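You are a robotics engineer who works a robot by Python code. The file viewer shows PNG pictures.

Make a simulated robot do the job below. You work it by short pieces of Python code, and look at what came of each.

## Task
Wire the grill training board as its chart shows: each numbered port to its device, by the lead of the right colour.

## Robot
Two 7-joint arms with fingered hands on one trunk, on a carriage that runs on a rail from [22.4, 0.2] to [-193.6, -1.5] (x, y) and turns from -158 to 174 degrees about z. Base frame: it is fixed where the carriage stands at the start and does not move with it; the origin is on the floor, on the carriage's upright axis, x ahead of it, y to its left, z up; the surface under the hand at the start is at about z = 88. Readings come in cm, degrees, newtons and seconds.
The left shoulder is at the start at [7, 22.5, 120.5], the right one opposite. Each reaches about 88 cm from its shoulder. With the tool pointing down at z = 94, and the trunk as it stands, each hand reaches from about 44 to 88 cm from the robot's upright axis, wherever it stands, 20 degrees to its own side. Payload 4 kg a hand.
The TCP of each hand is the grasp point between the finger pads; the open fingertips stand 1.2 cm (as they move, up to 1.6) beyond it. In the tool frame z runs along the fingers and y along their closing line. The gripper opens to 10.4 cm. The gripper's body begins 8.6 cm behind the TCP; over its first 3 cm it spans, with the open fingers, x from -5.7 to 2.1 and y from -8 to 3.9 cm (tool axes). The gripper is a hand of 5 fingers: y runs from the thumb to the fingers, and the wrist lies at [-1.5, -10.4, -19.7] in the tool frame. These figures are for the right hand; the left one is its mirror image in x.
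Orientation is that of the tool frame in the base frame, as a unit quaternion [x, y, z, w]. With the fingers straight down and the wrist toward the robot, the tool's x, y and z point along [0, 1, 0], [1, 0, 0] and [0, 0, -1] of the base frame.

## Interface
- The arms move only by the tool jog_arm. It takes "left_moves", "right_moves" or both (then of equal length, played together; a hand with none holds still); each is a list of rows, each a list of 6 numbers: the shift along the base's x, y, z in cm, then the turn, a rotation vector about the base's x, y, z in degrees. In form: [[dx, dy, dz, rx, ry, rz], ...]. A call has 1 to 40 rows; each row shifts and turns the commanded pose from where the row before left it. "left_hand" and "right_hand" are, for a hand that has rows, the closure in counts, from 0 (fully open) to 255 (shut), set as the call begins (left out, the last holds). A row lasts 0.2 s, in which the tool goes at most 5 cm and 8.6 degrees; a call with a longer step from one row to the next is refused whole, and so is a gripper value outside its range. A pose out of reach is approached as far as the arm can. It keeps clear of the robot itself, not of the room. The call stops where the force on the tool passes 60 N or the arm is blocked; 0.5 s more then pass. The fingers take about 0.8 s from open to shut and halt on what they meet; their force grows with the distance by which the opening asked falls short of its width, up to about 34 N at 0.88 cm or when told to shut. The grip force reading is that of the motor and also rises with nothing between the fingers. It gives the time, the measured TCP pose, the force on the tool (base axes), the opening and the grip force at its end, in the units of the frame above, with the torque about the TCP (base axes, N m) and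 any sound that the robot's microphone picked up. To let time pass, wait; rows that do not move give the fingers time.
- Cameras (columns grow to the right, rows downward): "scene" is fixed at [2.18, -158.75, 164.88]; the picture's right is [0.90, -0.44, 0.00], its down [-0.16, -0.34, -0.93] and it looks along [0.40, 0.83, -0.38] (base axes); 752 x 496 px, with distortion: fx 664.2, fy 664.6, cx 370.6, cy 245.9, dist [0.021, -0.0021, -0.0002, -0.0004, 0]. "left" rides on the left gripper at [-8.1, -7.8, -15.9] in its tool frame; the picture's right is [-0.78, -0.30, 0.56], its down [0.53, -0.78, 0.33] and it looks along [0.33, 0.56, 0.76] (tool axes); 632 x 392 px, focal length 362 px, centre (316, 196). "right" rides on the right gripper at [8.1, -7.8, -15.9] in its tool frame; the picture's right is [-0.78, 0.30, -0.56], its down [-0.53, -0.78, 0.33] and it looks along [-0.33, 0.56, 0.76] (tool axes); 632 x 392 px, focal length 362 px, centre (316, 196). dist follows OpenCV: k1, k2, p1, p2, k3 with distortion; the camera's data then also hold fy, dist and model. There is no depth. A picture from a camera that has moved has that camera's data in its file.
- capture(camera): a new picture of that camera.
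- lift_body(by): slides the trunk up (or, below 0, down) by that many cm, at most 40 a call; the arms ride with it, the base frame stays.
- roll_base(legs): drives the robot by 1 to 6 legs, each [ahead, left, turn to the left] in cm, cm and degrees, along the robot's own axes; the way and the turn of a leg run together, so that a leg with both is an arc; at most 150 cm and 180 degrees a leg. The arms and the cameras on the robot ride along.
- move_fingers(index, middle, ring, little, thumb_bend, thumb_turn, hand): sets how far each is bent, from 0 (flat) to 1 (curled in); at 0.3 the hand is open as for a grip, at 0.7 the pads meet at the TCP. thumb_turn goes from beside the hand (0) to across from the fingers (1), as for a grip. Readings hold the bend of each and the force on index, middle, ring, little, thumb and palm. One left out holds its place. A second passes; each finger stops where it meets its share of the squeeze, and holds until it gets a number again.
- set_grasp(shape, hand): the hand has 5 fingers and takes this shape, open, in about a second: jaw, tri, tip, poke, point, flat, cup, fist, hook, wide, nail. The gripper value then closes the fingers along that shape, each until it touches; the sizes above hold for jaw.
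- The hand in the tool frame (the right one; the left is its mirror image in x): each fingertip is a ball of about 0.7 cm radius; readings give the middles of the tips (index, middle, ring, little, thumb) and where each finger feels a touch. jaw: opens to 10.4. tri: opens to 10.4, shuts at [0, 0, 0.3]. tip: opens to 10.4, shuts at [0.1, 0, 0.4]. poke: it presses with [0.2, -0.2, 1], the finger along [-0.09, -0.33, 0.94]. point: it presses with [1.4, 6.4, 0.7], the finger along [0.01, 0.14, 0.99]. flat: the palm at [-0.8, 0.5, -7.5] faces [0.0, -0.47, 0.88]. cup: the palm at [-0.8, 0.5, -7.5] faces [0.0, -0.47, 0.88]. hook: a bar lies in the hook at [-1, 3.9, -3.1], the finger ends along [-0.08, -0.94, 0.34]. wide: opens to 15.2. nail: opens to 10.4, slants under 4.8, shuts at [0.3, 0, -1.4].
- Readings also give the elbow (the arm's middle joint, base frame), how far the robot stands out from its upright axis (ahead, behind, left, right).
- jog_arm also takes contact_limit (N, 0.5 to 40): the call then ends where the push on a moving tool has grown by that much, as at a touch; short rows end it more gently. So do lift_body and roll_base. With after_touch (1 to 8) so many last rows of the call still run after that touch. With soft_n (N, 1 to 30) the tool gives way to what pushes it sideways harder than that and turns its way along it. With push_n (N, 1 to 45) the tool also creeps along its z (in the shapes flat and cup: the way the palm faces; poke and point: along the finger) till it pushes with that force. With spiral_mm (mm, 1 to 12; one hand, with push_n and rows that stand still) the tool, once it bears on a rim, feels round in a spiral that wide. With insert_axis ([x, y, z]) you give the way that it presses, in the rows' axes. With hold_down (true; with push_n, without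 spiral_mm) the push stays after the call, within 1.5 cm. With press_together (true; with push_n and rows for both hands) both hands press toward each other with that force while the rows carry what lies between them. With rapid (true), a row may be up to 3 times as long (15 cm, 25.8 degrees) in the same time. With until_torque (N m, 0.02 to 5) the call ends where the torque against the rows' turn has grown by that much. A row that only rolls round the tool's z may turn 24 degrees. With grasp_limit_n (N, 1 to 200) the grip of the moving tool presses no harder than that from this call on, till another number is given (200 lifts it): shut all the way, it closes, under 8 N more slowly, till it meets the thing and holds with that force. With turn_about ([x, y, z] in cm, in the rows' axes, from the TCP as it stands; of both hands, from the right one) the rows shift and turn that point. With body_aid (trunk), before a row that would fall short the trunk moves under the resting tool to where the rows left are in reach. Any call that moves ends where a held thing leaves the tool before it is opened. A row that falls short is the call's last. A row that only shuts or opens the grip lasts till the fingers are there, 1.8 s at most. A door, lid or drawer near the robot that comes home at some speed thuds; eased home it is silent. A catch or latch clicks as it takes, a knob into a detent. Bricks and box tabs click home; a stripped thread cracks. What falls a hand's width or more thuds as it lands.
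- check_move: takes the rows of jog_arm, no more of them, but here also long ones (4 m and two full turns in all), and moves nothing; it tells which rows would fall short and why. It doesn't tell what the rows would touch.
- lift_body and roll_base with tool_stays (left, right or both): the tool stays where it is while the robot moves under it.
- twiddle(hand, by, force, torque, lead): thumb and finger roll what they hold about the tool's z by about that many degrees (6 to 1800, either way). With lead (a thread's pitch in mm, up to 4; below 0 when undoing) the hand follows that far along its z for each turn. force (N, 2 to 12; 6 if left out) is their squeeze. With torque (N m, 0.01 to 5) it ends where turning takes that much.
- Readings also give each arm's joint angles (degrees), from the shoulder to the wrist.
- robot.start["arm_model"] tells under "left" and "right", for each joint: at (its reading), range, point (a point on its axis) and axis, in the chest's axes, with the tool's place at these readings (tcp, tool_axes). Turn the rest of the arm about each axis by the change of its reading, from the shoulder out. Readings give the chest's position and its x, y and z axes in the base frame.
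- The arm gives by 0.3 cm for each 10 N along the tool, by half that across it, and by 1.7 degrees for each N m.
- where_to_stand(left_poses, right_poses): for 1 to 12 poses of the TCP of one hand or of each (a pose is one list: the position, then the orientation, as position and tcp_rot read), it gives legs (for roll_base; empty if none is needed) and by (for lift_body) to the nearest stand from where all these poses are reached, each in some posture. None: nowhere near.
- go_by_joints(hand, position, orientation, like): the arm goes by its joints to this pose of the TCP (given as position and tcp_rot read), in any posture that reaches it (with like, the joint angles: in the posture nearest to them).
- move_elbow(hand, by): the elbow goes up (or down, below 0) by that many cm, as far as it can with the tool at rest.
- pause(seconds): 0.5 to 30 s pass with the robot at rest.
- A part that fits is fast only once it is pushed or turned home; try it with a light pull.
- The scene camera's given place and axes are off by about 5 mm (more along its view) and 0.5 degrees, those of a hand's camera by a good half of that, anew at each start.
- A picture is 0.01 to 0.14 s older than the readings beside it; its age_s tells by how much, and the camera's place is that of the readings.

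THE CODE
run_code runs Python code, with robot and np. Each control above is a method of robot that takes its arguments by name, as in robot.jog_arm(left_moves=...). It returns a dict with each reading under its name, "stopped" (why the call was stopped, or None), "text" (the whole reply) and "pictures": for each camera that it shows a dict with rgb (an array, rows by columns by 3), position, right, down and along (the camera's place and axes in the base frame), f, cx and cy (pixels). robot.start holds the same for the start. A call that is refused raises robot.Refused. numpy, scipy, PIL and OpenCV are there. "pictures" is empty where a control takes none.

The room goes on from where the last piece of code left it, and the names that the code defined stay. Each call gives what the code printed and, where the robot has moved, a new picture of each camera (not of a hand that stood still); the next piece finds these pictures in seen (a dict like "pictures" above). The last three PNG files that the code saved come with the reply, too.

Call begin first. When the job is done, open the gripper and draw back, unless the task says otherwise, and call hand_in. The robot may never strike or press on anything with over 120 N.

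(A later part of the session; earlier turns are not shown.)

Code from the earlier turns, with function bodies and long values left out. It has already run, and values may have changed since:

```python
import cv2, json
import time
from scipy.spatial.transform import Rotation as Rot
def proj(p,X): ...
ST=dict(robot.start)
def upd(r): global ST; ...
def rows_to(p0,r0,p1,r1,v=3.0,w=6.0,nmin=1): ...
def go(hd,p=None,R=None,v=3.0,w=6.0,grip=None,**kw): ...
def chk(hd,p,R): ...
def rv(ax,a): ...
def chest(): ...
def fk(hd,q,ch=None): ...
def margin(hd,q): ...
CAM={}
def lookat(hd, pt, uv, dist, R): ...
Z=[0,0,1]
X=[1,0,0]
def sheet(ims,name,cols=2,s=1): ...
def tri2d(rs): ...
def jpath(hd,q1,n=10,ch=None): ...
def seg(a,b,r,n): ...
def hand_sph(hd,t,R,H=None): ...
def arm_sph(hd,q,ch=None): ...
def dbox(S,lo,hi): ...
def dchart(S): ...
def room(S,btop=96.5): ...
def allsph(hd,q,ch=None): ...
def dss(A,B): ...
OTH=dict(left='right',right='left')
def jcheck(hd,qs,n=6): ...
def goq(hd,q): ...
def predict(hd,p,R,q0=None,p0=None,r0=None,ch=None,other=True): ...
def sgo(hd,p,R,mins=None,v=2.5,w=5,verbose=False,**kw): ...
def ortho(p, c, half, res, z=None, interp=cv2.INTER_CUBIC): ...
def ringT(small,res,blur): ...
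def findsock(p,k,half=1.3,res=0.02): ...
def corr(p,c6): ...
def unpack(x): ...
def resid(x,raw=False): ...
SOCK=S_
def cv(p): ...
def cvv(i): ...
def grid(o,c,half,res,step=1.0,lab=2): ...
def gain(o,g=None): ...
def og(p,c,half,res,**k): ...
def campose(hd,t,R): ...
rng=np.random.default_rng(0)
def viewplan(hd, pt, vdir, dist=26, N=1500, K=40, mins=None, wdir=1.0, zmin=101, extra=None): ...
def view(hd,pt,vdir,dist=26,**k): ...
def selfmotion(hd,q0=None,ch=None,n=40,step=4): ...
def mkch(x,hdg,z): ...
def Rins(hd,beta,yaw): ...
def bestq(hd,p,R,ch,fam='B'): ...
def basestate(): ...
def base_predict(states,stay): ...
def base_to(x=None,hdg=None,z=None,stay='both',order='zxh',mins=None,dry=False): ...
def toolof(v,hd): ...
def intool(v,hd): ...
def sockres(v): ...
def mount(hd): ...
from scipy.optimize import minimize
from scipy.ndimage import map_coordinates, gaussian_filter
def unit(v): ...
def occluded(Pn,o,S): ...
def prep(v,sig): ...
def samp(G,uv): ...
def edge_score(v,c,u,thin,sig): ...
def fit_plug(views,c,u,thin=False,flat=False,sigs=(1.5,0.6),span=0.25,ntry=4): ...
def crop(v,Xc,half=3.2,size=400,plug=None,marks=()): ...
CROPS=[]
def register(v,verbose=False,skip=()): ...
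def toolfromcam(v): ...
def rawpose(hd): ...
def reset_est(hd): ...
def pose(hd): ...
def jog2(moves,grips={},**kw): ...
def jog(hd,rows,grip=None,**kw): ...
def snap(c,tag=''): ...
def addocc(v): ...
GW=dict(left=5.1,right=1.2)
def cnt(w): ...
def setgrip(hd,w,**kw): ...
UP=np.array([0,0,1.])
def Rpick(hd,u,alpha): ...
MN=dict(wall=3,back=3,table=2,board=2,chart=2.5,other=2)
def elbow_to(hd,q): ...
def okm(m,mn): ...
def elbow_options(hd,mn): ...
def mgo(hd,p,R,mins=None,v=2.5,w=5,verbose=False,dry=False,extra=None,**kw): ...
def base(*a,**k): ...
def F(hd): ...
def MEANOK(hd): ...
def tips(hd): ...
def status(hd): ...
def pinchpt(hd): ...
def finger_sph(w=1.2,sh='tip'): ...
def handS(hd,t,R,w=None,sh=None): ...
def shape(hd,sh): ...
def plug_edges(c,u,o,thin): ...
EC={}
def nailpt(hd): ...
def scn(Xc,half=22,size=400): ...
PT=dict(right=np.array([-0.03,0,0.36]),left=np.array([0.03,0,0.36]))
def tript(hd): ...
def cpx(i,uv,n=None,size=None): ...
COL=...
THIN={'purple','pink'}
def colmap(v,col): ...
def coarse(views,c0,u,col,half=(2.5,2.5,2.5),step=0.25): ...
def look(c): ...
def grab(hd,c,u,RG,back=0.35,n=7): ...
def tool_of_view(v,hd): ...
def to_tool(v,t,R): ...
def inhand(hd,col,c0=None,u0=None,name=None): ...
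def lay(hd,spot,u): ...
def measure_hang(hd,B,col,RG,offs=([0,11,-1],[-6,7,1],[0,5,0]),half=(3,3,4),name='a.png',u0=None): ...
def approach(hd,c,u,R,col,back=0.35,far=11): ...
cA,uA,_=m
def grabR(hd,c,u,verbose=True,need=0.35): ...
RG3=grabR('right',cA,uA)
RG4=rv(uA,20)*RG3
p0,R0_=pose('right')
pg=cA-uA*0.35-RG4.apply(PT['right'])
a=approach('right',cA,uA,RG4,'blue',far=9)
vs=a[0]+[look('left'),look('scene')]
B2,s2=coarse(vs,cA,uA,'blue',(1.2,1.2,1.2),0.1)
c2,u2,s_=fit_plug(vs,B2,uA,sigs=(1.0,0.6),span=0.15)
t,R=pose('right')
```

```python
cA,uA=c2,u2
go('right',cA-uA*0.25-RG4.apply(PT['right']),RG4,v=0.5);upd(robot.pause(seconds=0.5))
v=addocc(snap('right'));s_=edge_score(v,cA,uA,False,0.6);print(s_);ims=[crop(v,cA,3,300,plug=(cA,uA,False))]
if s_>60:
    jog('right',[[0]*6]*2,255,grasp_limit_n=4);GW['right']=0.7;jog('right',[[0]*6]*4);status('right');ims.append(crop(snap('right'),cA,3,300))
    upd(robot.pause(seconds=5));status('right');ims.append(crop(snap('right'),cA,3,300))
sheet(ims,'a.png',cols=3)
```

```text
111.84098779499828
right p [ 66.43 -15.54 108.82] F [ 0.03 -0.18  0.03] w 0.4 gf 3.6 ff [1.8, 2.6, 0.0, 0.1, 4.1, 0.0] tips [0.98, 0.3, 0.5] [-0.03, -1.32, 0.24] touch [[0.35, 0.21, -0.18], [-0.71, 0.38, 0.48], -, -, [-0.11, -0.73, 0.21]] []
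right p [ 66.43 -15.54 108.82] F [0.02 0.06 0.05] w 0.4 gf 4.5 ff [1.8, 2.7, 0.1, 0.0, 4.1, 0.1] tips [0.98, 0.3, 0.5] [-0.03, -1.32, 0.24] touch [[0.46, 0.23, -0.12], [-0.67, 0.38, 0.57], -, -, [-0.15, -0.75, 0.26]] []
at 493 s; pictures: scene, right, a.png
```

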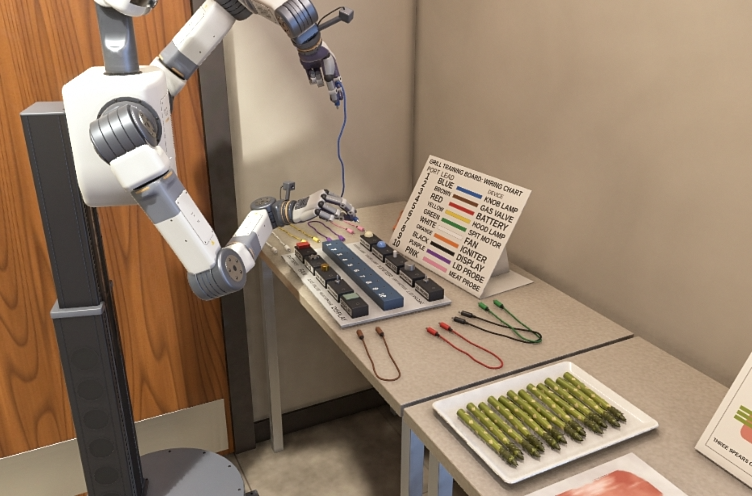

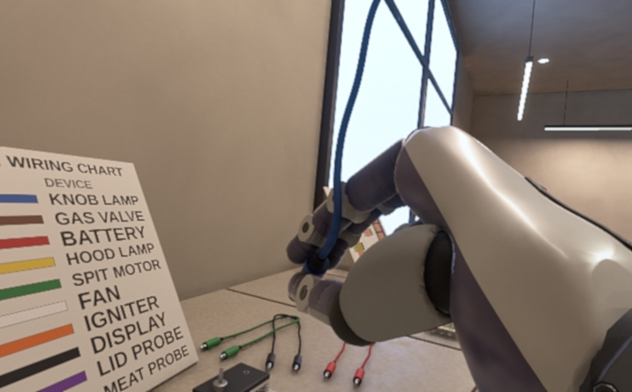

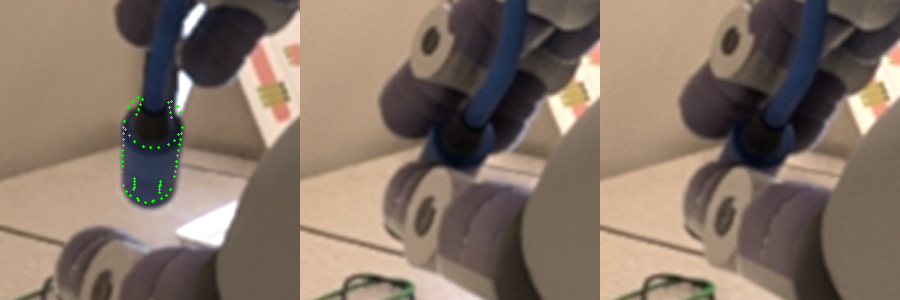

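```python
print(mgo('left',[66,-10,130],Rins('left',12,-20),v=1.5,w=4,verbose=True,mins=dict(other=1.5)))
print(mgo('right',[69,-25,107],Rins('right',25,0),v=1.5,w=4,verbose=True,mins=dict(other=1.5)))
print(mgo('left',[70,-6,120],Rins('left',15,5),v=1.5,w=4,verbose=True))
print(mgo('left',[71,-5,107],Rins('left',25,0),v=1.5,w=4,verbose=True))
status('left');status('right')
vl=look('left');vr=look('right')
sheet([crop(vl,tript('left'),3,300),crop(vr,tript('left'),3,300),crop(vr,tript('right'),3,300),crop(vl,tript('right'),3,300)],'a.png',cols=4)
```

```text
left [ 131.24   19.73 -111.8   108.57   87.02  -81.58  123.7 ] {'wall': 14.2, 'back': 47.3, 'table': 39.3, 'board': 31.0, 'chart': 41.4, 'other': 13.0, 'err': 0.0}
True
right [ 51.67  40.92 -55.74  97.84  61.59 -56.12  39.57] {'wall': 41.6, 'back': 43.8, 'table': 16.3, 'board': 8.0, 'chart': 28.4, 'other': 8.7, 'err': 0.0}
True
left [ 119.7    36.49 -119.45  115.78   65.92  -57.27  104.31] {'wall': 5.2, 'back': 42.3, 'table': 29.3, 'board': 21.0, 'chart': 33.4, 'other': 11.4, 'err': 0.0}
True
left [ 100.3    40.25 -123.33  114.95   34.9   -49.7   126.92] {'wall': 3.6, 'back': 41.8, 'table': 16.3, 'board': 8.0, 'chart': 26.6, 'other': 12.7, 'err': 0.0}
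True
left p [ 71.07  -5.   107.  ] F [0.5 0.2 1. ] w 0.09 gf 4.4 ff [4.2, 1.0, 0.0, 0.0, 4.5, 0.0] tips [-1.08, 0.89, 0.46] [-0.17, -1.17, 0.31] touch [[-0.67, 0.51, 0.44], [0.29, 0.39, 0.49], -, -, [-0.03, -0.47, 0.41]] []
right p [ 69.03 -25.01 106.92] F [0.2 0.2 1. ] w 0.39 gf 3.7 ff [1.5, 2.7, 0.1, 0.0, 3.6, 0.1] tips [0.83, 0.3, 0.41] [-0.03, -1.32, 0.24] touch [[0.42, 0.1, 0.09], [-0.54, 0.52, 0.53], -, -, [-0.1, -0.73, 0.16]] []
Traceback (most recent call last):
  File "code72", line 8, in <module>
    sheet([crop(vl,tript('left'),3,300),crop(vr,tript('left'),3,300),crop(vr,tript('right'),3,300),crop(vl,tript('right'),3,300)],'a.png',cols=4)
                                                                                                   ~~~~^^^^^^^^^^^^^^^^^^^^^^^^^
  File "code31", line 73, in crop
    o=gain(cv2.warpAffine(v['rgb'],Mx,(size,size),flags=cv2.INTER_CUBIC))
  File "code21", line 22, in gain
    g=g or 190/np.percentile(o[o.sum(-1)>0],90);return np.clip(o*g,0,255).astype(np.uint8)
               ~~~~~~~~~~~~~^^^^^^^^^^^^^^^^^^^
IndexError: index 0 is out of bounds for axis 0 with size 0
at 505 s; pictures: scene, right, left
```

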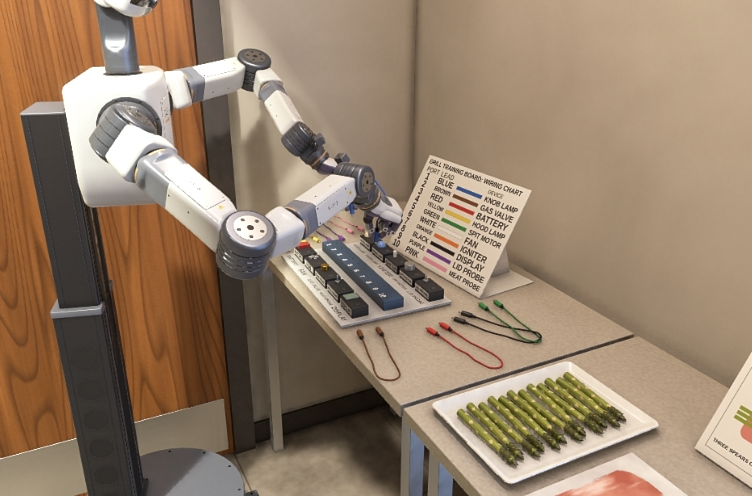

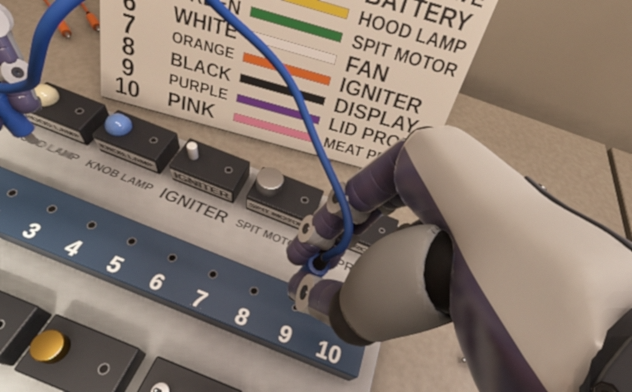

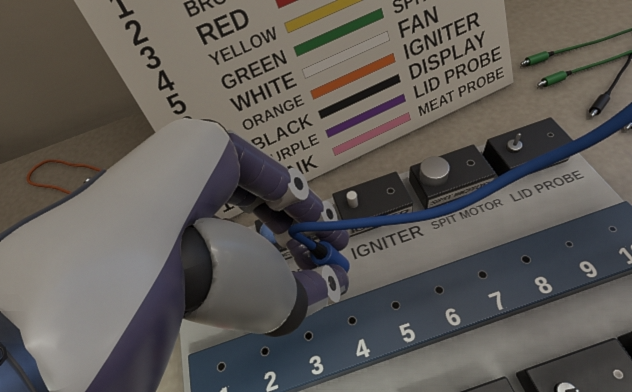

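```python
def gain(o,g=None):
    k=o[o.sum(-1)>0]
    if len(k)==0:return o
    g=g or 190/np.percentile(k,90);return np.clip(o*g,0,255).astype(np.uint8)
HELD={}
HELD['left']=dict(col='blue',c=np.array([-0.05,0.05,0.75]),u=unit([0.12,-0.08,0.99]))
HELD['right']=dict(col='blue',c=np.array([-0.3,0.1,1.0]),u=unit([-0.45,0.25,0.86]))
def plen(col): return 2.7 if col in THIN else 2.25
def plugw(hd):
    t,R=pose(hd);H=HELD[hd];return t+R.apply(H['c']),R.apply(H['u'])
def align(a,b):
    ax=np.cross(a,b);n=np.linalg.norm(ax)
    return rv(ax,np.degrees(np.arctan2(n,a@b))) if n>1e-7 else Rot.identity()
def inspose(hd,k,hgt,yaw):
    H=HELD[hd];Rn=Rins(hd,0,yaw);R=align(Rn.apply(H['u']),-UP)*Rn
    return SOCK[k]+UP*hgt-R.apply(H['c']+H['u']*plen(H['col'])),R
print(mgo('left',[76,-7,107],Rins('left',20,0),verbose=True))
sm=selfmotion('left',step=8)
print([(round(fk('left',q)[2][3][2]),round(room(allsph('left',q))['wall'],1)) for q in sm[-1][::2]])
```

```text
left [ 101.32   32.72 -123.25  102.71   45.55  -47.63  117.46] {'wall': 5.6, 'back': 36.8, 'table': 16.3, 'board': 8.0, 'chart': 22.1, 'other': 11.1, 'err': 0.0}
True
[(138, np.float64(7.0)), (135, np.float64(5.9)), (131, np.float64(5.4)), (127, np.float64(5.4)), (124, np.float64(5.4)), (120, np.float64(5.9)), (117, np.float64(7.0)), (114, np.float64(8.9)), (111, np.float64(11.4)), (108, np.float64(14.6)), (107, np.float64(18.4)), (106, np.float64(20.3)), (107, np.float64(21.7))]
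at 507 s; pictures: scene, left
```

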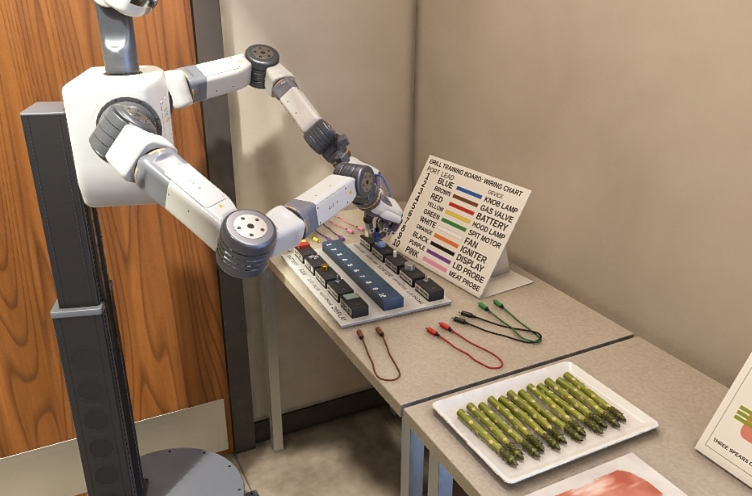

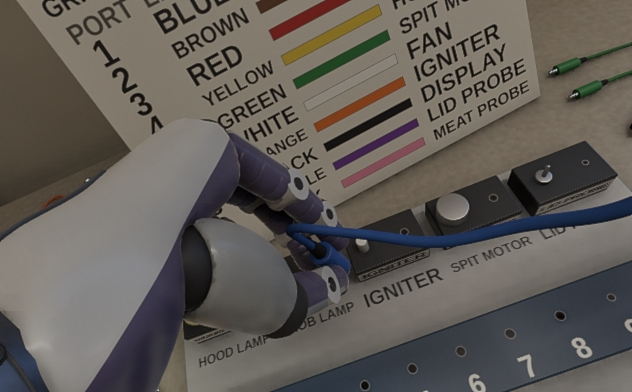

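```python
upd(robot.move_elbow(hand='left',by=-31));print(ST['left_joint angles'],ST['left_elbow'])
print(base(19,-8,None,order='xh'),basestate(),ST['left_joint angles'],ST['right_joint angles'])
def both(T,v=2.0,w=4,mins=None):
    mn=dict(MN);mn.update(mins or {});rows={};qs={}
    for hd,(p,R) in T.items():
        q,m=predict(hd,np.array(p,float),R,other=False);qs[hd]=q
        if not okm(m,mn): print('NOT MOVED',hd,m,q);return False
    n=max(len(rows_to(*pose(hd),*T[hd],v,w)) for hd in T)
    q0={hd:np.array(ST[hd+'_joint angles']) for hd in T}
    d=min(dss(*[allsph(hd,q0[hd]+(qs[hd]-q0[hd])*a) for hd in T]) for a in (0.25,.5,.75,1))
    if d<mn['other']:print('NOT MOVED: hands too near',d);return False
    rows={hd:rows_to(*pose(hd),*T[hd],v,w,nmin=n) for hd in T}
    c=robot.check_move(**{hd+'_moves':r for hd,r in rows.items()})['text']
    if not c.startswith('every'):print('NOT MOVED',c[:300]);return False
    return not jog2(rows)['stopped']
pL,RL=inspose('left','p1',8,10)
print(both({'left':(pL,RL),'right':([68,-14,106],Rins('right',30,0))}))
pL,RL=inspose('left','p1',2.0,10);print(mgo('left',pL,RL,mins=dict(board=-5),v=1.5,verbose=True))
status('left');status('right')
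```

```text
[35.2, 17.0, -30.7, 102.3, 16.8, -84.9, 56.7] [48.6, 23.33, 109.23]
True [ 18.91  -7.85 135.39] [34.5, 10.5, -37.4, 105.5, 13.2, -87.6, 57.6] [41.8, 58.7, -51.1, 114.2, 59.6, -51.8, 48.6]
NOT MOVED left {'wall': -0.8, 'back': 37.7, 'table': 12.2, 'board': 3.9, 'chart': 22.6, 'err': 0.0} [ 22.    32.73 -34.47 121.68  18.25 -81.63  45.93]
False
left [ 17.27  33.03 -37.33 115.92  13.54 -71.8   47.06] {'wall': -1.1, 'back': 37.4, 'table': 6.2, 'board': -2.1, 'chart': 21.5, 'other': 13.0, 'err': 0.0}
NOT MOVED left [71.74  6.97 96.92] every row is in reach {'wall': -1.1, 'back': 37.4, 'table': 6.2, 'board': -2.1, 'chart': 21.5, 'other': 13.0, 'err': 0.0}
False
left p [ 76.32  -7.   107.11] F [ 0.4 -0.3  0.5] w 0.23 gf 4.5 ff [3.7, 1.2, 0.0, 0.1, 3.9, 0.1] tips [-1.03, 0.89, 0.55] [0.0, -1.12, 0.26] touch [[-0.69, 0.51, 0.32], [0.29, 0.4, 0.4], -, -, [-0.13, -0.52, 0.31]] []
right p [ 69.07 -24.81 106.97] F [-0.3 -0.4 -0.3] w 0.39 gf 3.9 ff [1.4, 2.8, 0.0, 0.0, 3.6, 0.0] tips [0.83, 0.3, 0.41] [-0.03, -1.32, 0.24] touch [[0.37, 0.14, 0.15], [-0.55, 0.47, 0.46], -, -, [-0.11, -0.67, 0.19]] []
at 513 s; pictures: scene
```

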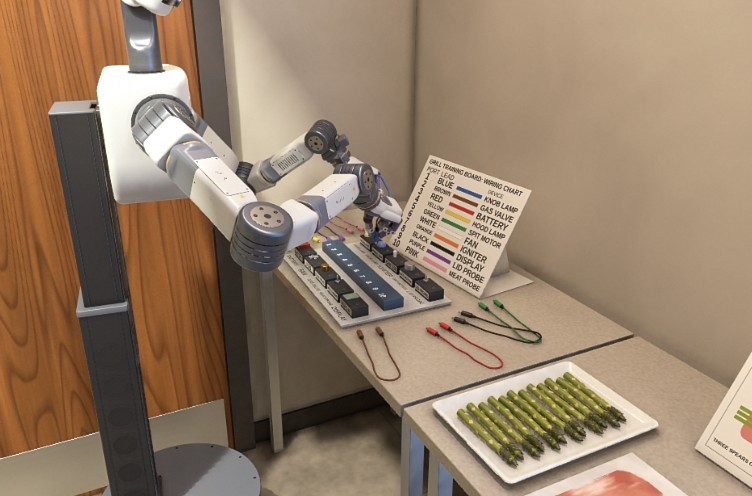

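```python
def tuck(want=12):
    q0=np.array(ST['left_joint angles']);w0=room(arm_sph('left',q0)[0])['wall']
    if w0>=want:return
    sm=selfmotion('left',n=40,step=5)[-1];zp=fk('left',q0)[2][3][2];best=None;O=allsph('right',ST['right_joint angles'])
    for q in sm:
        A=arm_sph('left',q)[0];r=room(A);z=fk('left',q)[2][3][2]
        if r['wall']<min(2.5,w0-0.3) or r['table']<3 or r['board']<3 or zp-z<0.06 or q[1]<0 or dss(A,O)<3:break
        zp=z
        if r['wall']>w0+1:best=q
        if r['wall']>want:break
    if best is not None: elbow_to('left',best)
def interp(p0,R0_,p1,R1,a): return p0+(np.array(p1)-p0)*a,Rot.from_rotvec((R1*R0_.inv()).as_rotvec()*a)*R0_
def lgo(p,R,mins=None,**kw):
    mn=dict(MN);mn.update(mins or {})
    for it in range(5):
        q,m=predict('left',np.array(p,float),R)
        if m['wall']>=mn['wall']+1:return mgo('left',p,R,mins=mins,**kw)
        tuck(14);q,m=predict('left',np.array(p,float),R)
        if m['wall']>=mn['wall']+1:return mgo('left',p,R,mins=mins,**kw)
        for a in (0.66,0.4,0.2):
            pi,Ri=interp(*pose('left'),p,R,a);q,m=predict('left',pi,Ri)
            if okm(m,mn) and m['wall']>=mn['wall']+1.5:
                if not mgo('left',pi,Ri,mins=mins,**kw):return False
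                break
        else: break
    return mgo('left',p,R,mins=mins,**kw)
def MG(hd,p,R,**kw): return lgo(p,R,**kw) if hd=='left' else mgo(hd,p,R,**kw)
print(MG('right',[68,-21,106],Rins('right',30,0)))
pL,RL=inspose('left','p1',8,10);print(MG('left',pL,RL,v=2,verbose=True))
print(MG('right',[68,-12,105],Rins('right',30,0)))
pL,RL=inspose('left','p1',2.0,10);print(MG('left',pL,RL,mins=dict(board=-5),v=1.5,verbose=True))
status('left');status('right')
```

```text
True
left [ 23.13  19.68 -30.42 117.    13.59 -86.81  43.42] {'wall': 6.1, 'back': 37.5, 'table': 12.6, 'board': 5.4, 'chart': 22.5, 'other': 11.3, 'err': 0.0}
left [ 12.99  16.41 -19.47 121.66  10.39 -86.42  27.38] {'wall': 6.6, 'back': 40.1, 'table': 12.2, 'board': 3.9, 'chart': 23.8, 'other': 17.1, 'err': 0.0}
True
True
left [  7.96  18.   -21.36 115.86   8.43 -75.24  28.47] {'wall': 5.5, 'back': 40.9, 'table': 6.2, 'board': -2.1, 'chart': 21.5, 'other': 11.3, 'err': 0.0}
True
left p [71.85  7.   96.8 ] F [ 0.3  0.2 -0.5] w 0.24 gf 4.6 ff [3.6, 0.6, 0.0, 0.1, 4.0, 0.0] tips [-1.03, 0.89, 0.55] [0.0, -1.12, 0.26] touch [[-0.73, 0.44, 0.34], [0.41, 0.32, 0.39], -, -, [-0.06, -0.52, 0.28]] []
right p [ 68.08 -11.97 105.  ] F [ 0.7 -0.4  0.3] w 0.4 gf 3.8 ff [0.9, 3.0, 0.0, 0.0, 3.5, 0.0] tips [0.87, 0.19, 0.3] [0.04, -1.27, 0.37] touch [[0.35, 0.16, -0.13], [-0.59, 0.51, 0.54], -, -, [-0.14, -0.6, 0.3]] []
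at 522 s; pictures: scene, right, left
```

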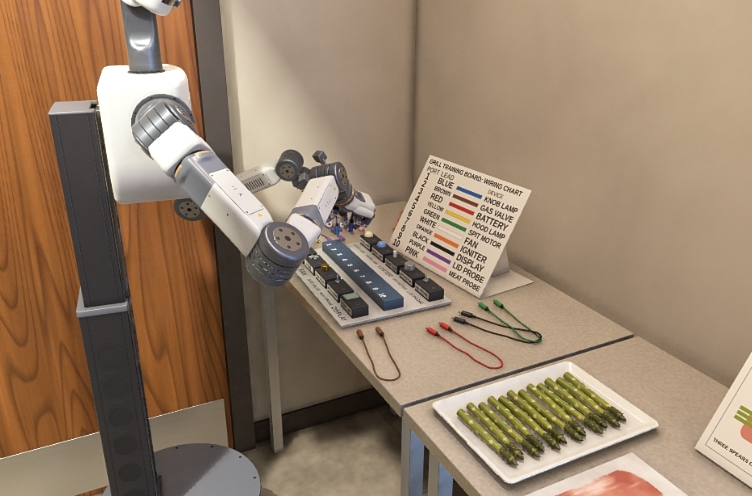

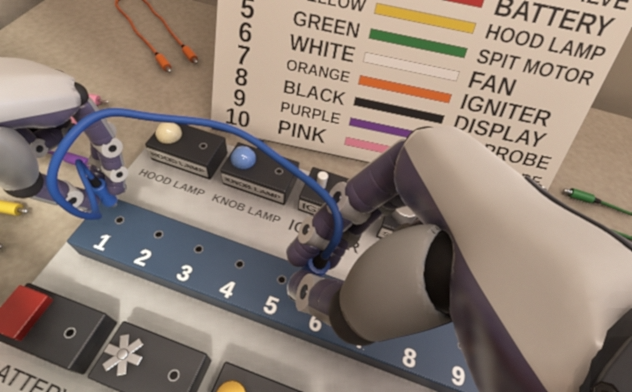

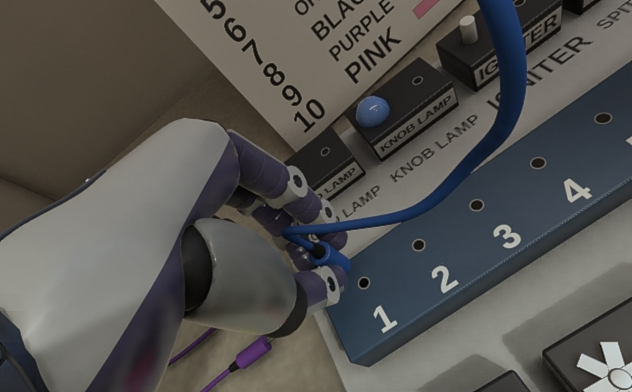

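```python
def viewplan(hd,pt,vdir,dist=26,N=1500,K=30,mins=None,wdir=1.0,zmin=101,pred=None,spread=0.15,hb=98):
    vdir=unit(vdir);pt=np.array(pt,float);p0,R0_=pose(hd);cands=[]
    mn=dict(wall=4,back=4,table=3,board=2.5,chart=3.5,other=3);mn.update(mins or {})
    O=allsph(OTH[hd],ST[OTH[hd]+'_joint angles']);OH=handS(OTH[hd],*pose(OTH[hd]))
    for i in range(N):
        u,v=rng.uniform(70,240),rng.uniform(70,310)
        if rng.random()<0.2: u,v=rng.uniform(200,380),rng.uniform(50,80)
        if hd=='left':u=632-u
        d=np.array([(u-316)/362.3,(v-196)/362.3,1]);d/=np.linalg.norm(d);dt=CAM[hd][1]@d
        vd=unit(vdir+rng.normal(size=3)*spread)
        R=rv(vd,rng.normal()*35)*align(R0_.apply(dt),vd)*R0_
        dd=dist*rng.uniform(0.9,1.35);p=pt-vd*dd-R.apply(CAM[hd][0])
        if p[2]<zmin or (pred and not pred(p,R)): continue
        H=np.vstack([hand_sph(hd,p,R.as_matrix()),[np.r_[p,3.0]]]);r=room(H);r['other']=dss(H,O)
        if any(r[k]<mn[k] for k in mn):continue
        blk=occluded(np.array([pt,pt+UP*0.8]),pt-vd*dd,OH).sum()
        cands.append((np.degrees((R*R0_.inv()).magnitude())*0.25+wdir*np.degrees(np.arccos(min(1,vd@vdir)))+(dd-dist)*1.0+40*blk,p,R))
    cands.sort(key=lambda c:c[0])
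    for cost,p,R in cands[:K]:
        q,m=predict(hd,p,R)
        if m['err']<0.2 and all(m[k]>=min(mn[k],2.0) for k in mn) and m['wall']>3 and margin(hd,q)>5 and chk(hd,p,R).startswith('every'):
            return p,R
    return None
def observe(hd,pt,vdir,dist=24,**k):
    o=OTH[hd];po=pose(o)[0]
    pred=(lambda p,R:np.linalg.norm(p-po)<27) if (hd in HELD and o in HELD) or k.pop('tied',False) else None
    pr=viewplan(hd,pt,vdir,dist,pred=pred,**k)
    if pr is None: print('no view pose',hd,vdir);return None
    go(hd,*pr,v=2,w=4.5);upd(robot.pause(seconds=0.5));v=look(hd);d=pt-v['position']
    print('view az %.0f el %.0f dist %.0f reg %s'%(np.degrees(np.arctan2(d[1],d[0])),np.degrees(np.arcsin(-unit(d)[2])),np.linalg.norm(d),v.get('nreg')),'tcp',pose(hd)[0])
    return v
c,u=plugw('left');pt=c+u*1.8;vs=[look('left')]
for vd in ([-0.3,0.8,-0.5],[0.55,0.68,-0.48]):
    v=observe('right',pt,vd)
    if v:vs.append(v)
sheet([crop(v,pt,3.2,400,plug=(c,u,False),marks=[SOCK['p1']]) for v in vs],'a.png',cols=3);status('left');status('right')
```

```text
view az 110 el 30 dist 29 reg 4 tcp [ 69.71  -1.18 107.43]
view az 56 el 29 dist 29 reg 1 tcp [ 57.53   4.82 104.16]
left p [71.85  7.   96.8 ] F [-0.04  0.28  0.15] w 0.07 gf 3.7 ff [4.2, 1.7, 0.1, 0.0, 3.9, 0.1] tips [-1.03, 0.89, 0.55] [0.0, -1.12, 0.26] touch [[-0.69, 0.62, 0.37], [0.33, 0.41, 0.58], -, -, [-0.03, -0.56, 0.39]] []
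right p [ 57.53   4.82 104.16] F [0.32 0.3  0.02] w 0.41 gf 4.2 ff [1.0, 2.9, 0.1, 0.0, 3.4, 0.0] tips [0.87, 0.19, 0.3] [0.04, -1.27, 0.37] touch [[0.47, 0.21, -0.06], [-0.68, 0.49, 0.47], -, -, [-0.06, -0.61, 0.29]] []
at 530 s; pictures: scene, right, a.png
```

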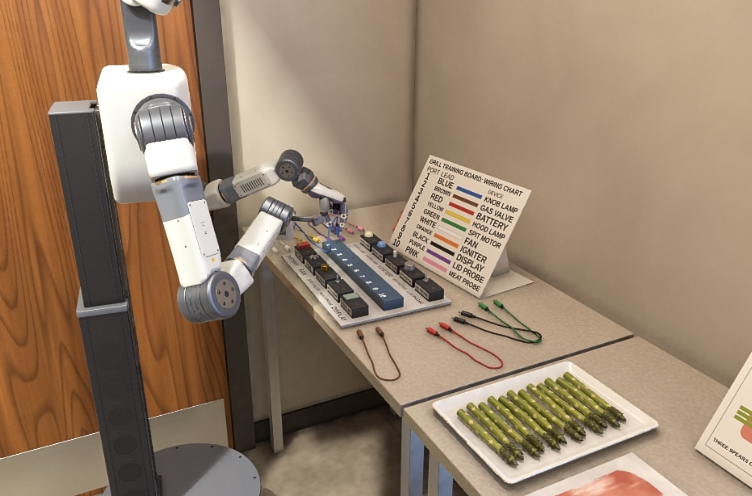

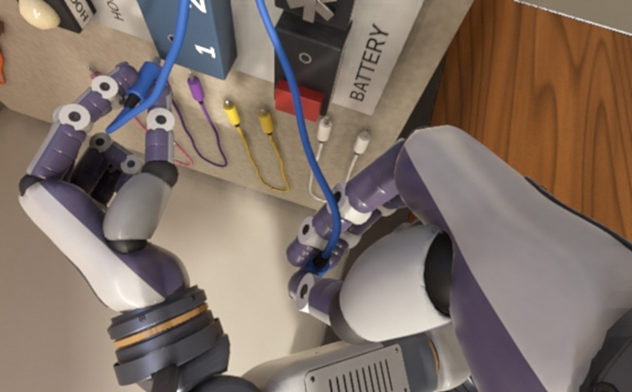

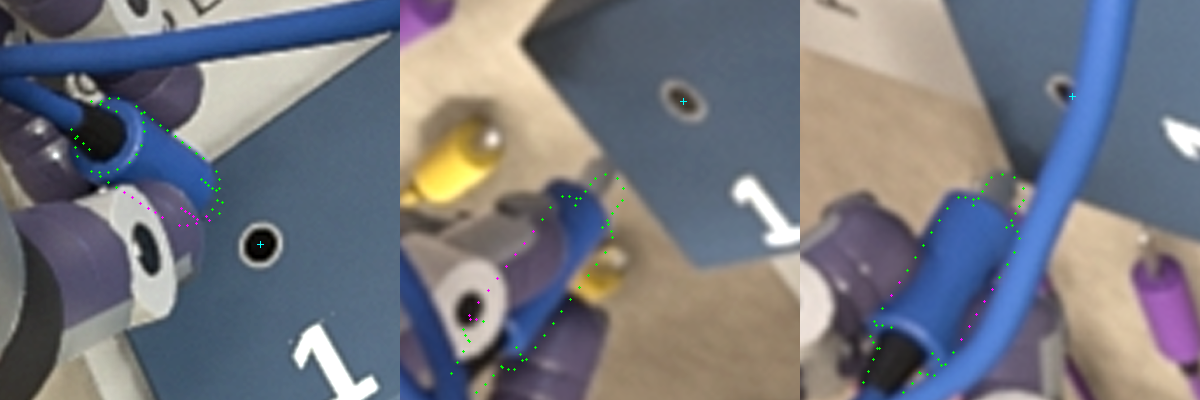

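```python
def shiftview(v,Xw,uv):
    q=dict(v);d=np.array(uv)-proj(v,Xw);z=(Xw-v['position'])@v['along']
    q['position']=v['position']-(v['right']*d[0]+v['down']*d[1])*z/v['f'];return q
_,uv=cpx(-1,(264,92));vs[2]=shiftview(vs[2],SOCK['p1'],uv)
for v in vs: v['occ']=v['occ'].copy();v['occ'][:,3]*=0.9
c2,u2,s_=fit_plug(vs,c+u*0.2,u,sigs=(1.0,0.6),span=0.15,ntry=6);print(c,u,c2,u2,[round(edge_score(v,c2,u2,False,0.6)) for v in vs])
print('tip-socket',c2+u2*2.25-SOCK['p1'],'own view tool offset',toolfromcam(vs[0])[0]-pose('left')[0])
sheet([crop(v,pt,3.2,400,plug=(c2,u2,False),marks=[SOCK['p1']]) for v in vs],'a.png',cols=3)
```

```text
[71.93  6.85 96.07] [ 0. -0. -1.] [72.1   6.94 95.95] [ 0.05 -0.04 -1.  ] [69, 88, 26]
tip-socket [0.39 0.03 1.77] own view tool offset [ 0.17  0.13 -0.11]
at 530 s; pictures: a.png
```

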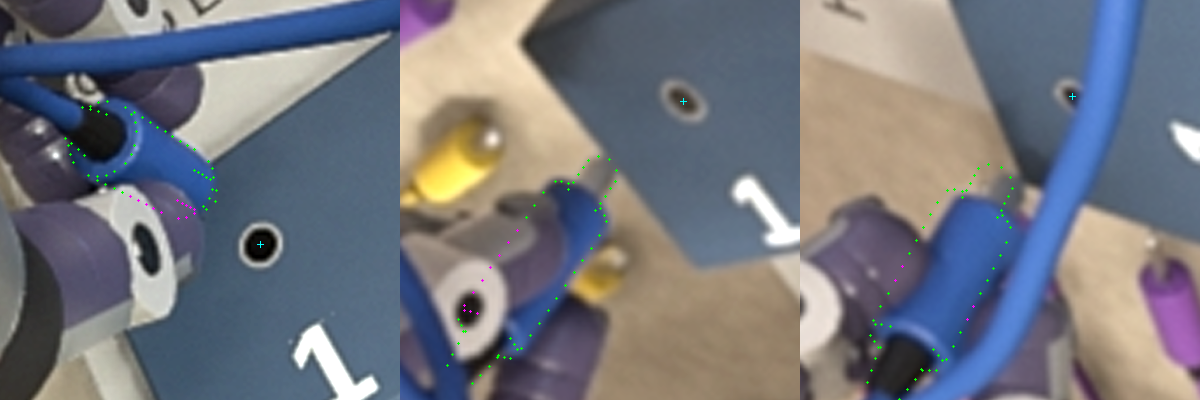

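```python
print(MG('right',[60,-4,108],interp(*pose('right'),[0,0,0],Rins('right',42,10),0.5)[1],v=2,verbose=True))
print(MG('right',[68,-9,102],Rins('right',42,10),v=2,verbose=True,mins=dict(board=1)));print(ST['right_joint angles'])
jog('left',[[0]*6]*5,255,grasp_limit_n=6);status('left');status('right')
def pairfit(hd,k,c=None,u=None,name='a.png',size=400,fit=True):
    H=HELD[hd];th=H['col'] in THIN
    if c is None:c,u=plugw(hd)
    vs=[look(hd),look(OTH[hd])]
    for v in vs: v['occ']=v['occ'].copy();v['occ'][:,3]*=0.9
    if fit: c,u,s_=fit_plug(vs,c,u,th,sigs=(1.0,0.6),span=0.15,ntry=6)
    print('fit',c,u,[round(edge_score(v,c,u,th,0.6)) for v in vs],'reg',[v.get('nreg') for v in vs],'tip-socket',c+u*plen(H['col'])-SOCK[k])
    sheet([crop(v,c+u*1.0,2.8,size,plug=pl,marks=[SOCK[k]]) for pl in((c,u,th),None) for v in vs],name,cols=4)
    return c,u,vs
c,u,vs=pairfit('left','p1',c2,u2,size=320)
```

```text
right [ 29.5   44.48 -54.18 123.58  60.3  -46.23 111.67] {'wall': 37.8, 'back': 52.7, 'table': 11.4, 'board': 3.3, 'chart': 35.4, 'other': 2.2, 'err': 0.0}
True
right [ 39.85  43.02 -61.27 107.43  60.67 -38.05  48.55] {'wall': 46.2, 'back': 43.6, 'table': 11.3, 'board': 3.0, 'chart': 25.7, 'other': 4.0, 'err': 0.0}
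True
[40.3, 43.0, -61.4, 107.2, 61.1, -38.3, 48.8]
left p [71.85  7.   96.8 ] F [ 0.    0.01 -0.28] w 0.04 gf 5.9 ff [5.3, 0.9, 0.0, 0.0, 5.7, 0.1] tips [-1.02, 0.83, 0.47] [0.13, -0.95, 0.3] touch [[-0.67, 0.57, 0.35], [0.42, 0.42, 0.32], -, -, [-0.13, -0.39, 0.4]] []
right p [ 68.04  -9.05 102.01] F [-0.01 -0.31 -0.04] w 0.41 gf 3.5 ff [1.0, 2.9, 0.0, 0.0, 3.2, 0.1] tips [0.87, 0.19, 0.3] [0.04, -1.27, 0.37] touch [[0.5, 0.23, -0.14], [-0.74, 0.51, 0.49], -, -, [-0.14, -0.54, 0.31]] []
fit [72.12  6.94 96.19] [ 0.03 -0.04 -1.  ] [58, 76] reg [5, 6] tip-socket [0.36 0.03 2.01]
at 538 s; pictures: scene, right, a.png
```

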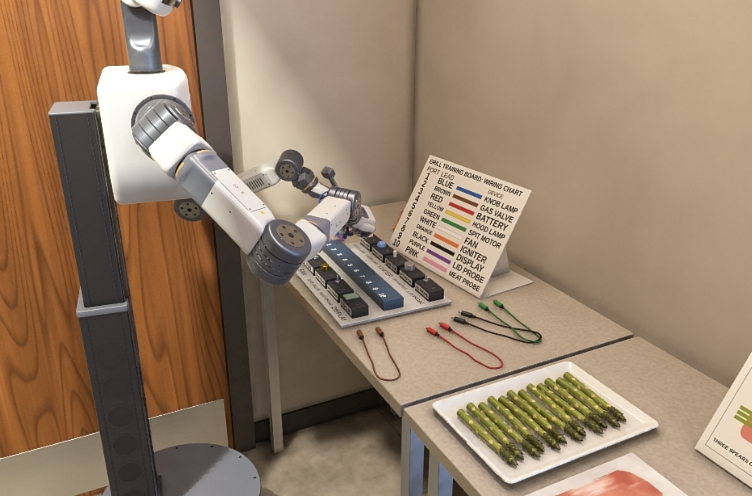

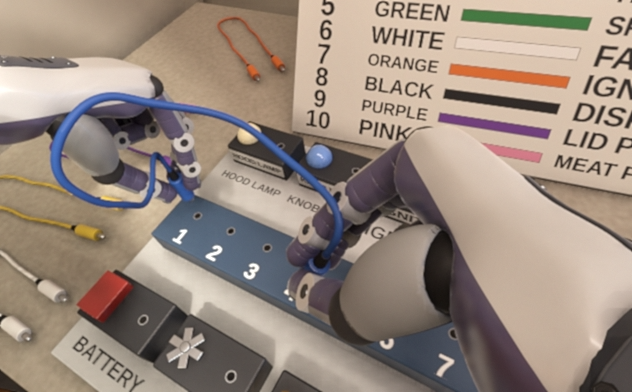

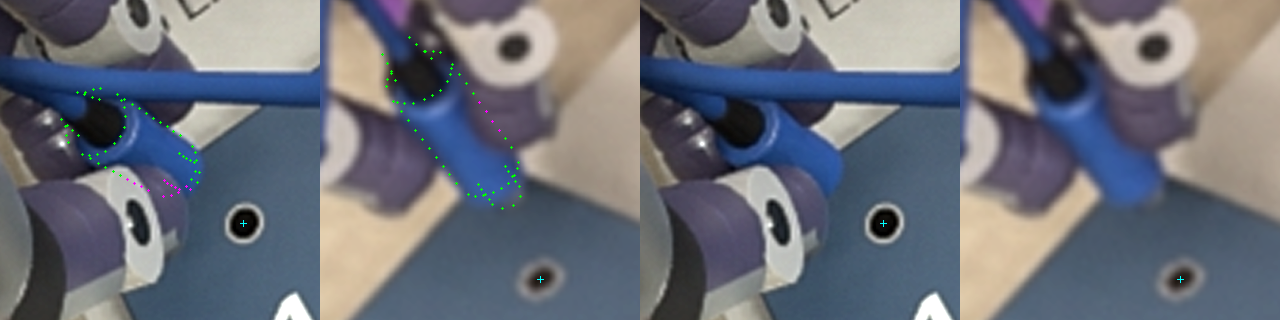

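```python
RB=0.565
def edges2(c,u,o,thin):
    # kinds: 0 body outline, 1 neck outline, 2 pin outline, 3 body inside, 4 neck inside
    v=unit(c-o);n=unit(np.cross(u,v));m=np.cross(n,u)
    if m@v<0:m=-m
    uv_=u@v;pr,pl=(0.175,1.4) if thin else (0.275,0.95);key=('e2',thin,uv_>0)
    if key not in EC:
        L=[]
        for sg in(1,-1):
            for s_ in np.linspace(-1.2,1.2,11):L.append((s_,sg*RB,0,0,sg,0,0,1))
            for s_,r in zip(np.linspace(-1.4,-2.1,4),np.linspace(0.37,0.25,4)):L.append((s_,sg*r,0,0,sg,0,1,1))
            for s_ in np.linspace(1.45,1.15+pl-pr/2,5):L.append((s_,sg*pr,0,0,sg,0,2,0.8))
        for e in(1,-1):
            sm_=-1 if (e>0)==(uv_>0) else 1
            for a in np.radians([-72,-56,-40,-24,-8,8,24,40,56,72]):
                if sm_==1 and abs(a)<0.6:continue
                L.append((e*1.3,np.sin(a)*RB,np.cos(a)*sm_*RB,e*np.cos(a),0,np.sin(a),0,1.3 if e>0 else 0.8))
        if uv_>0:
            for a in np.radians([-70,-50,-30,-10,10,30,50,70]):L.append((-1.3,np.sin(a)*0.38,-np.cos(a)*0.38,np.cos(a),0,np.sin(a),1,1.3))
        EC[key]=np.array(L)
    L=EC[key];Pn=c+L[:,:3]@np.array([u,n,m]);Nn=np.outer(L[:,3],u)+np.outer(L[:,4]+L[:,5]*abs(uv_),n)
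    w_=unit(u-v*uv_);d=np.array([[.6,-.8],[.92,-.4],[1,0],[.92,.4],[.6,.8]])@np.array([w_,n])
    Pn=np.vstack([Pn,c+u*(1.3+pl-pr)+d*pr]);Nn=np.vstack([Nn,d]);K=np.r_[L[:,6],[2]*5];W=np.r_[L[:,7],[1.0]*5]
    # hide pin points behind the body
    if uv_>0.05:
        k=K==2;D=Pn[k]-c;s_=D@u;D2=D-np.outer((s_-1.3)/uv_,v);hid=np.linalg.norm(D2-1.3*u,axis=1)<RB+0.03;W[np.where(k)[0][hid]]=0
    return Pn,Nn,K,W
def feat(v,sig):
    key='ft%g'%sig
    if key not in v:
        L=np.log(gaussian_filter(v['rgb'].astype(float),(sig,sig,0))+14);b=L.mean(-1,keepdims=True)
        v[key]=np.concatenate([L-b,b],-1)
    return v[key]
def samp4(G,uv):
    x=np.clip(uv[:,0],0,G.shape[1]-1.001);y=np.clip(uv[:,1],0,G.shape[0]-1.001);i=y.astype(int);j=x.astype(int);a=(y-i)[:,None];b=(x-j)[:,None]
    return G[i,j]*(1-a)*(1-b)+G[i+1,j]*a*(1-b)+G[i,j+1]*(1-a)*b+G[i+1,j+1]*a*b
def learncol(v,c,u,col):
    o=v['position'];n=unit(np.cross(u,c-o));m=unit(np.cross(n,u));m*=-np.sign(m@(c-o))
    Pn=np.array([c+u*s_+(n*np.sin(a)+m*np.cos(a))*RB for s_ in np.linspace(-1,1.1,9) for a in(-0.6,-0.3,0,0.3,0.6)])
    Fv=samp4(feat(v,0.5),proj(v,Pn));l=np.log(np.array(COL[col],float)*0.8+14);ref=np.r_[l-l.mean(),l.mean()]
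    d=np.linalg.norm((Fv-ref)*[1,1,1,0.35 if col in('black','white') else 0.1],axis=1);v['bc']=Fv[np.argsort(d)[:16]].mean(0)
def score2(v,c,u,col,sig):
    o=v['position'];Pn,Nn,K,W=edges2(c,u,o,col in THIN);W=W*np.where(occluded(Pn,o,v.get('occ')),0.15,1)
    A=proj(v,np.vstack([Pn,Pn+Nn*0.01]));a=A[:len(Pn)];b=A[len(Pn):]-a;b/=np.linalg.norm(b,axis=1)[:,None]+1e-9
    k=max(0.9,sig*1.3)*(1.25 if v['cam']=='right' else 1);S=samp4(feat(v,sig),np.vstack([a-b*k,a+b*k]));I,O=S[:len(a)],S[len(a):]
    wb=np.array([1,1,1,0.8 if col in('black','white') else 0.22]);dI=np.linalg.norm((I-v['bc'])*wb,axis=1);dO=np.linalg.norm((O-v['bc'])*wb,axis=1)
    g=np.linalg.norm((I-O)*[1,1,1,0.8],axis=1)
    sb=np.tanh((dO-dI)/0.3)*0.7+0.5*np.tanh(g/0.35)*(dO>dI-0.03)-0.35*np.tanh(np.maximum(dI-0.3,0)/0.3)
    sn=np.tanh(((O[:,3]-I[:,3])+0.7*(np.linalg.norm(O[:,:3],axis=1)-np.linalg.norm(I[:,:3],axis=1)))/0.4)
    sp=np.tanh(g/0.3)*0.9
    return (np.where(K==0,sb,np.where(K==1,sn,sp))*W).sum()
def fit2(views,c,u,col,sigs=(1.1,0.5),span=0.15,ntry=6,prior=None,flat=False):
    c=np.array(c,float);u=unit(u)
    for sig in sigs:
        for v in views:learncol(v,c,u,col)
        e1=unit(np.cross(u,Z if abs(u[2])<0.9 else X));e2=np.cross(u,e1);c0,u0=c,u;first=sig==sigs[0]
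        def mk(x):
            if flat:return c0+[x[0],x[1],0],unit(u0+e1*x[2]*0.7)
            return c0+x[:3],unit(u0+(e1*x[3]+e2*x[4])*0.7)
        def f(x):
            cc,uu=mk(x);return -sum(score2(v,cc,uu,col,sig) for v in views)+(prior(cc,uu) if prior else 0)
        n=3 if flat else 5;best=None
        for k in range(ntry if first else 3):
            sp=span*(1 if first else 0.35);x0=rng.normal(size=n)*sp*(k>0)
            r=minimize(f,x0,method='Nelder-Mead',options=dict(initial_simplex=np.vstack([x0,x0+np.eye(n)*sp]),xatol=0.004,fatol=0.02,maxfev=350))
            if best is None or r.fun<best.fun:best=r
        c,u=mk(best.x)
    return c,u,[round(score2(v,c,u,col,sigs[-1])) for v in views]
def crop(v,Xc,half=3.2,size=400,plug=None,marks=()):
    uv=proj(v,Xc);hp=half*v['f']/((Xc-v['position'])@v['along']);s_=size/2/hp
    Mx=np.array([[s_,0,size/2-s_*uv[0]],[0,s_,size/2-s_*uv[1]]])
    o=gain(cv2.warpAffine(v['rgb'],Mx,(size,size),flags=cv2.INTER_CUBIC))
    T=lambda Xw:(np.atleast_2d(proj(v,Xw))@Mx[:,:2].T+Mx[:,2])
    if plug is not None:
        c,u,thin=plug;Pn,Nn,K,W=edges2(c,u,v['position'],thin);oc=occluded(Pn,v['position'],v.get('occ'))
        for p_,k,w in zip(T(Pn),oc,W):
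            if w>0: cv2.circle(o,(int(round(p_[0])),int(round(p_[1]))),1,(255,0,255) if k else (0,255,0),-1)
    for m_ in marks:
        p_=T(np.array(m_,float))[0];cv2.drawMarker(o,(int(round(p_[0])),int(round(p_[1]))),(0,255,255),0,7,1)
    CROPS.append((v,Mx));del CROPS[:-20]
    return o
t0=time.time()
for dd in ([0,0,0],[0.15,-0.15,-0.3],[-0.2,0.1,0.2]):
    c3,u3,s_=fit2(vs,c+dd,[0,0,-1],'blue');print(c3,u3,s_,c3+u3*2.25-SOCK['p1'],time.time()-t0)
sheet([crop(v,c3+u3*0.6,2.8,500,plug=(c3,u3,False),marks=[SOCK['p1']]) for v in vs],'a.png',cols=2)
```

```text
[72.12  6.93 95.94] [ 0.04 -0.02 -1.  ] [36, 47] [0.37 0.08 1.76] 4.2919862270355225
[72.12  6.95 95.94] [ 0.04 -0.01 -1.  ] [36, 47] [0.38 0.11 1.76] 7.968857765197754
[72.12  6.94 95.95] [ 0.04 -0.01 -1.  ] [36, 47] [0.38 0.1  1.76] 12.104333639144897
at 538 s; pictures: a.png
```

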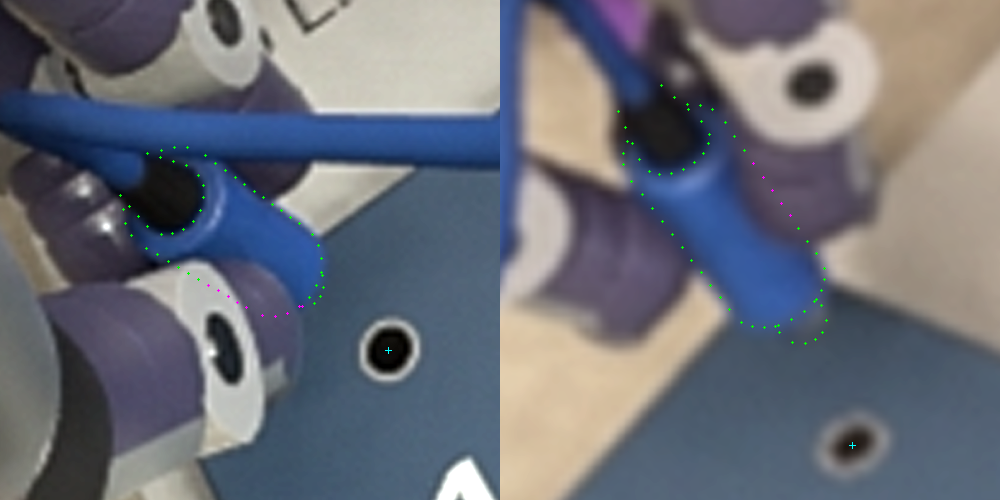

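```python
def setheld(hd,c,u):
    t,R=pose(hd);HELD[hd]['c']=R.inv().apply(c-t);HELD[hd]['u']=R.inv().apply(u)
def center(hd,k,hgt,tilt=True):
    c,u=plugw(hd);t,R=pose(hd);H=HELD[hd];R2=(align(u,-UP) if tilt else Rot.identity())*R
    p=SOCK[k]+UP*hgt-R2.apply(H['c']+H['u']*plen(H['col']))
    rows=rows_to(t,R,p,R2,0.6,2);r=jog(hd,rows+[[0]*6]*2,contact_limit=4);return r
def pairfit(hd,k,name='a.png',size=330,ntry=5,show=True,span=0.15):
    H=HELD[hd];th=H['col'] in THIN;c,u=plugw(hd)
    vs=[look(hd),look(OTH[hd])];c=c+toolfromcam(vs[0])[0]-pose(hd)[0] if not H.get('fitted') else c
    for v in vs: v['occ']=v['occ'].copy();v['occ'][:,3]*=0.9
    c,u,s_=fit2(vs,c,u,H['col'],ntry=ntry,span=span);d=c+u*plen(H['col'])-SOCK[k]
    print('fit',hd,k,'u',u,s_,'reg',[v.get('nreg') for v in vs],'tip-socket',d)
    ims=[crop(v,c+u*0.8,2.8,size,plug=(c,u,th),marks=[SOCK[k]]) for v in vs]
    if show: sheet(ims,name,cols=2)
    setheld(hd,c,u);H['fitted']=True;H['vs']=vs;H['ims']=ims
    return d,u,s_
setheld('left',c3,u3);HELD['left']['fitted']=True;print(HELD['left'])
center('left','p1',0.4);status('left');d,u,s_=pairfit('left','p1')
```

```text
{'col': 'blue', 'c': array([0.09, 0.21, 0.87]), 'u': array([ 0.12, -0.04,  0.99]), 'fitted': True}
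left p [71.62  6.88 95.49] F [-0.22  0.42 -0.41] w 0.13 gf 4.5 ff [5.4, 2.4, 0.0, 0.0, 4.3, 0.0] tips [-1.04, 0.89, 0.52] [-0.02, -1.13, 0.24] touch [[-0.71, 0.57, 0.44], [0.43, 0.3, 0.46], -, -, [-0.13, -0.49, 0.34]] []
fit left p1 u [-0.04 -0.02 -1.  ] [43, 48] reg [7, 5] tip-socket [-0.16 -0.17  0.52]
at 539 s; pictures: scene, left, a.png
```

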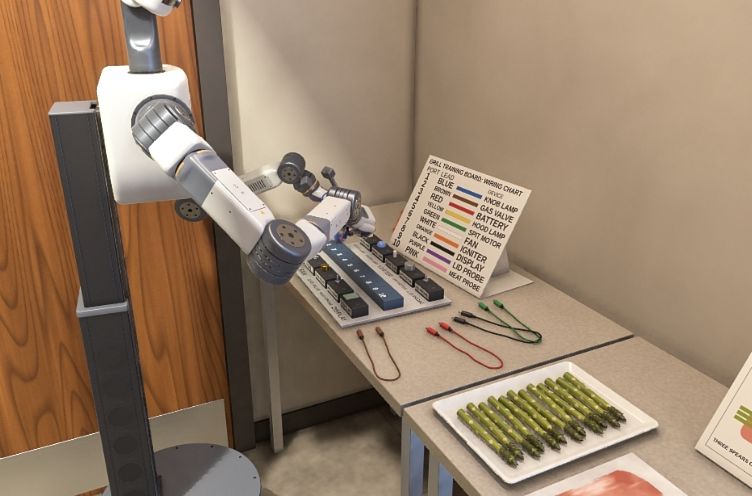

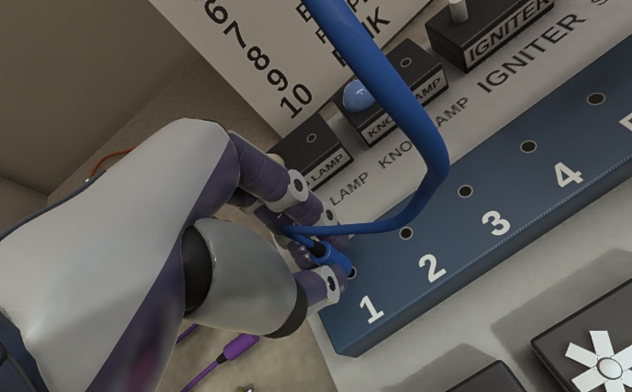

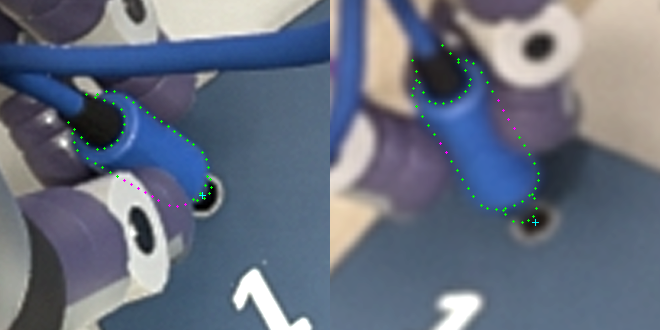

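```python
jog('left',[[0.1,0.1,0,0,0,0],[0]*6,[0]*6],255,grasp_limit_n=7);status('left');z0=pose('left')[0][2]
for i in range(8):
    r=jog('left',[[0,0,-0.1,0,0,0]]*2+[[0]*6]*2,contact_limit=4);print(round(pose('left')[0][2]-z0,2),F('left'),ST['left_finger forces'],ST['left_grip_width'],[l for l in r['text'].split('\n')[-3:] if ':' in l and not l.startswith(('chest','stands'))])
    if r['stopped'] or F('left')[2]>3:break
status('left')
c,u=plugw('left');vs=[look('left'),look('right')];sheet([crop(v,SOCK['p1']+UP,2.8,400,plug=(c,u,False),marks=[SOCK['p1']]) for v in vs],'a.png')
```

```text
left p [71.75  7.   95.51] F [ 0.12 -0.2  -0.2 ] w 0.06 gf 4.9 ff [6.1, 1.3, 0.1, 0.1, 5.6, 0.1] tips [-0.99, 0.77, 0.52] [-0.03, -1.03, 0.29] touch [[-0.56, 0.44, 0.36], [0.45, 0.3, 0.42], -, -, [-0.14, -0.5, 0.43]] []
-0.2 [ 0.    0.27 -0.28] [6.1, 1.7, 0.1, 0.0, 6.0, 0.0] 0.04 []
-0.4 [-0.02  0.13 -0.22] [6.1, 1.4, 0.0, 0.1, 6.4, 0.0] 0.0 []
-0.6 [ 0.22 -0.46  0.42] [6.4, 1.5, 0.0, 0.0, 6.2, 0.0] 0.0 []
-0.78 [ 0.44 -0.86  2.75] [6.6, 1.4, 0.0, 0.0, 6.2, 0.1] 0.0 []
-0.95 [-0.17 -0.11  4.3 ] [7.3, 1.4, 0.0, 0.1, 7.4, 0.0] 0.06 []
left p [71.75  7.05 94.56] F [-0.17 -0.11  4.3 ] w 0.06 gf 6.7 ff [7.3, 1.4, 0.0, 0.1, 7.4, 0.0] tips [-1.0, 0.73, 0.49] [-0.03, -1.03, 0.29] touch [[-0.79, 0.56, 0.4], [0.33, 0.44, 0.32], -, -, [-0.1, -0.48, 0.38]] []
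at 546 s; pictures: scene, left, a.png
```

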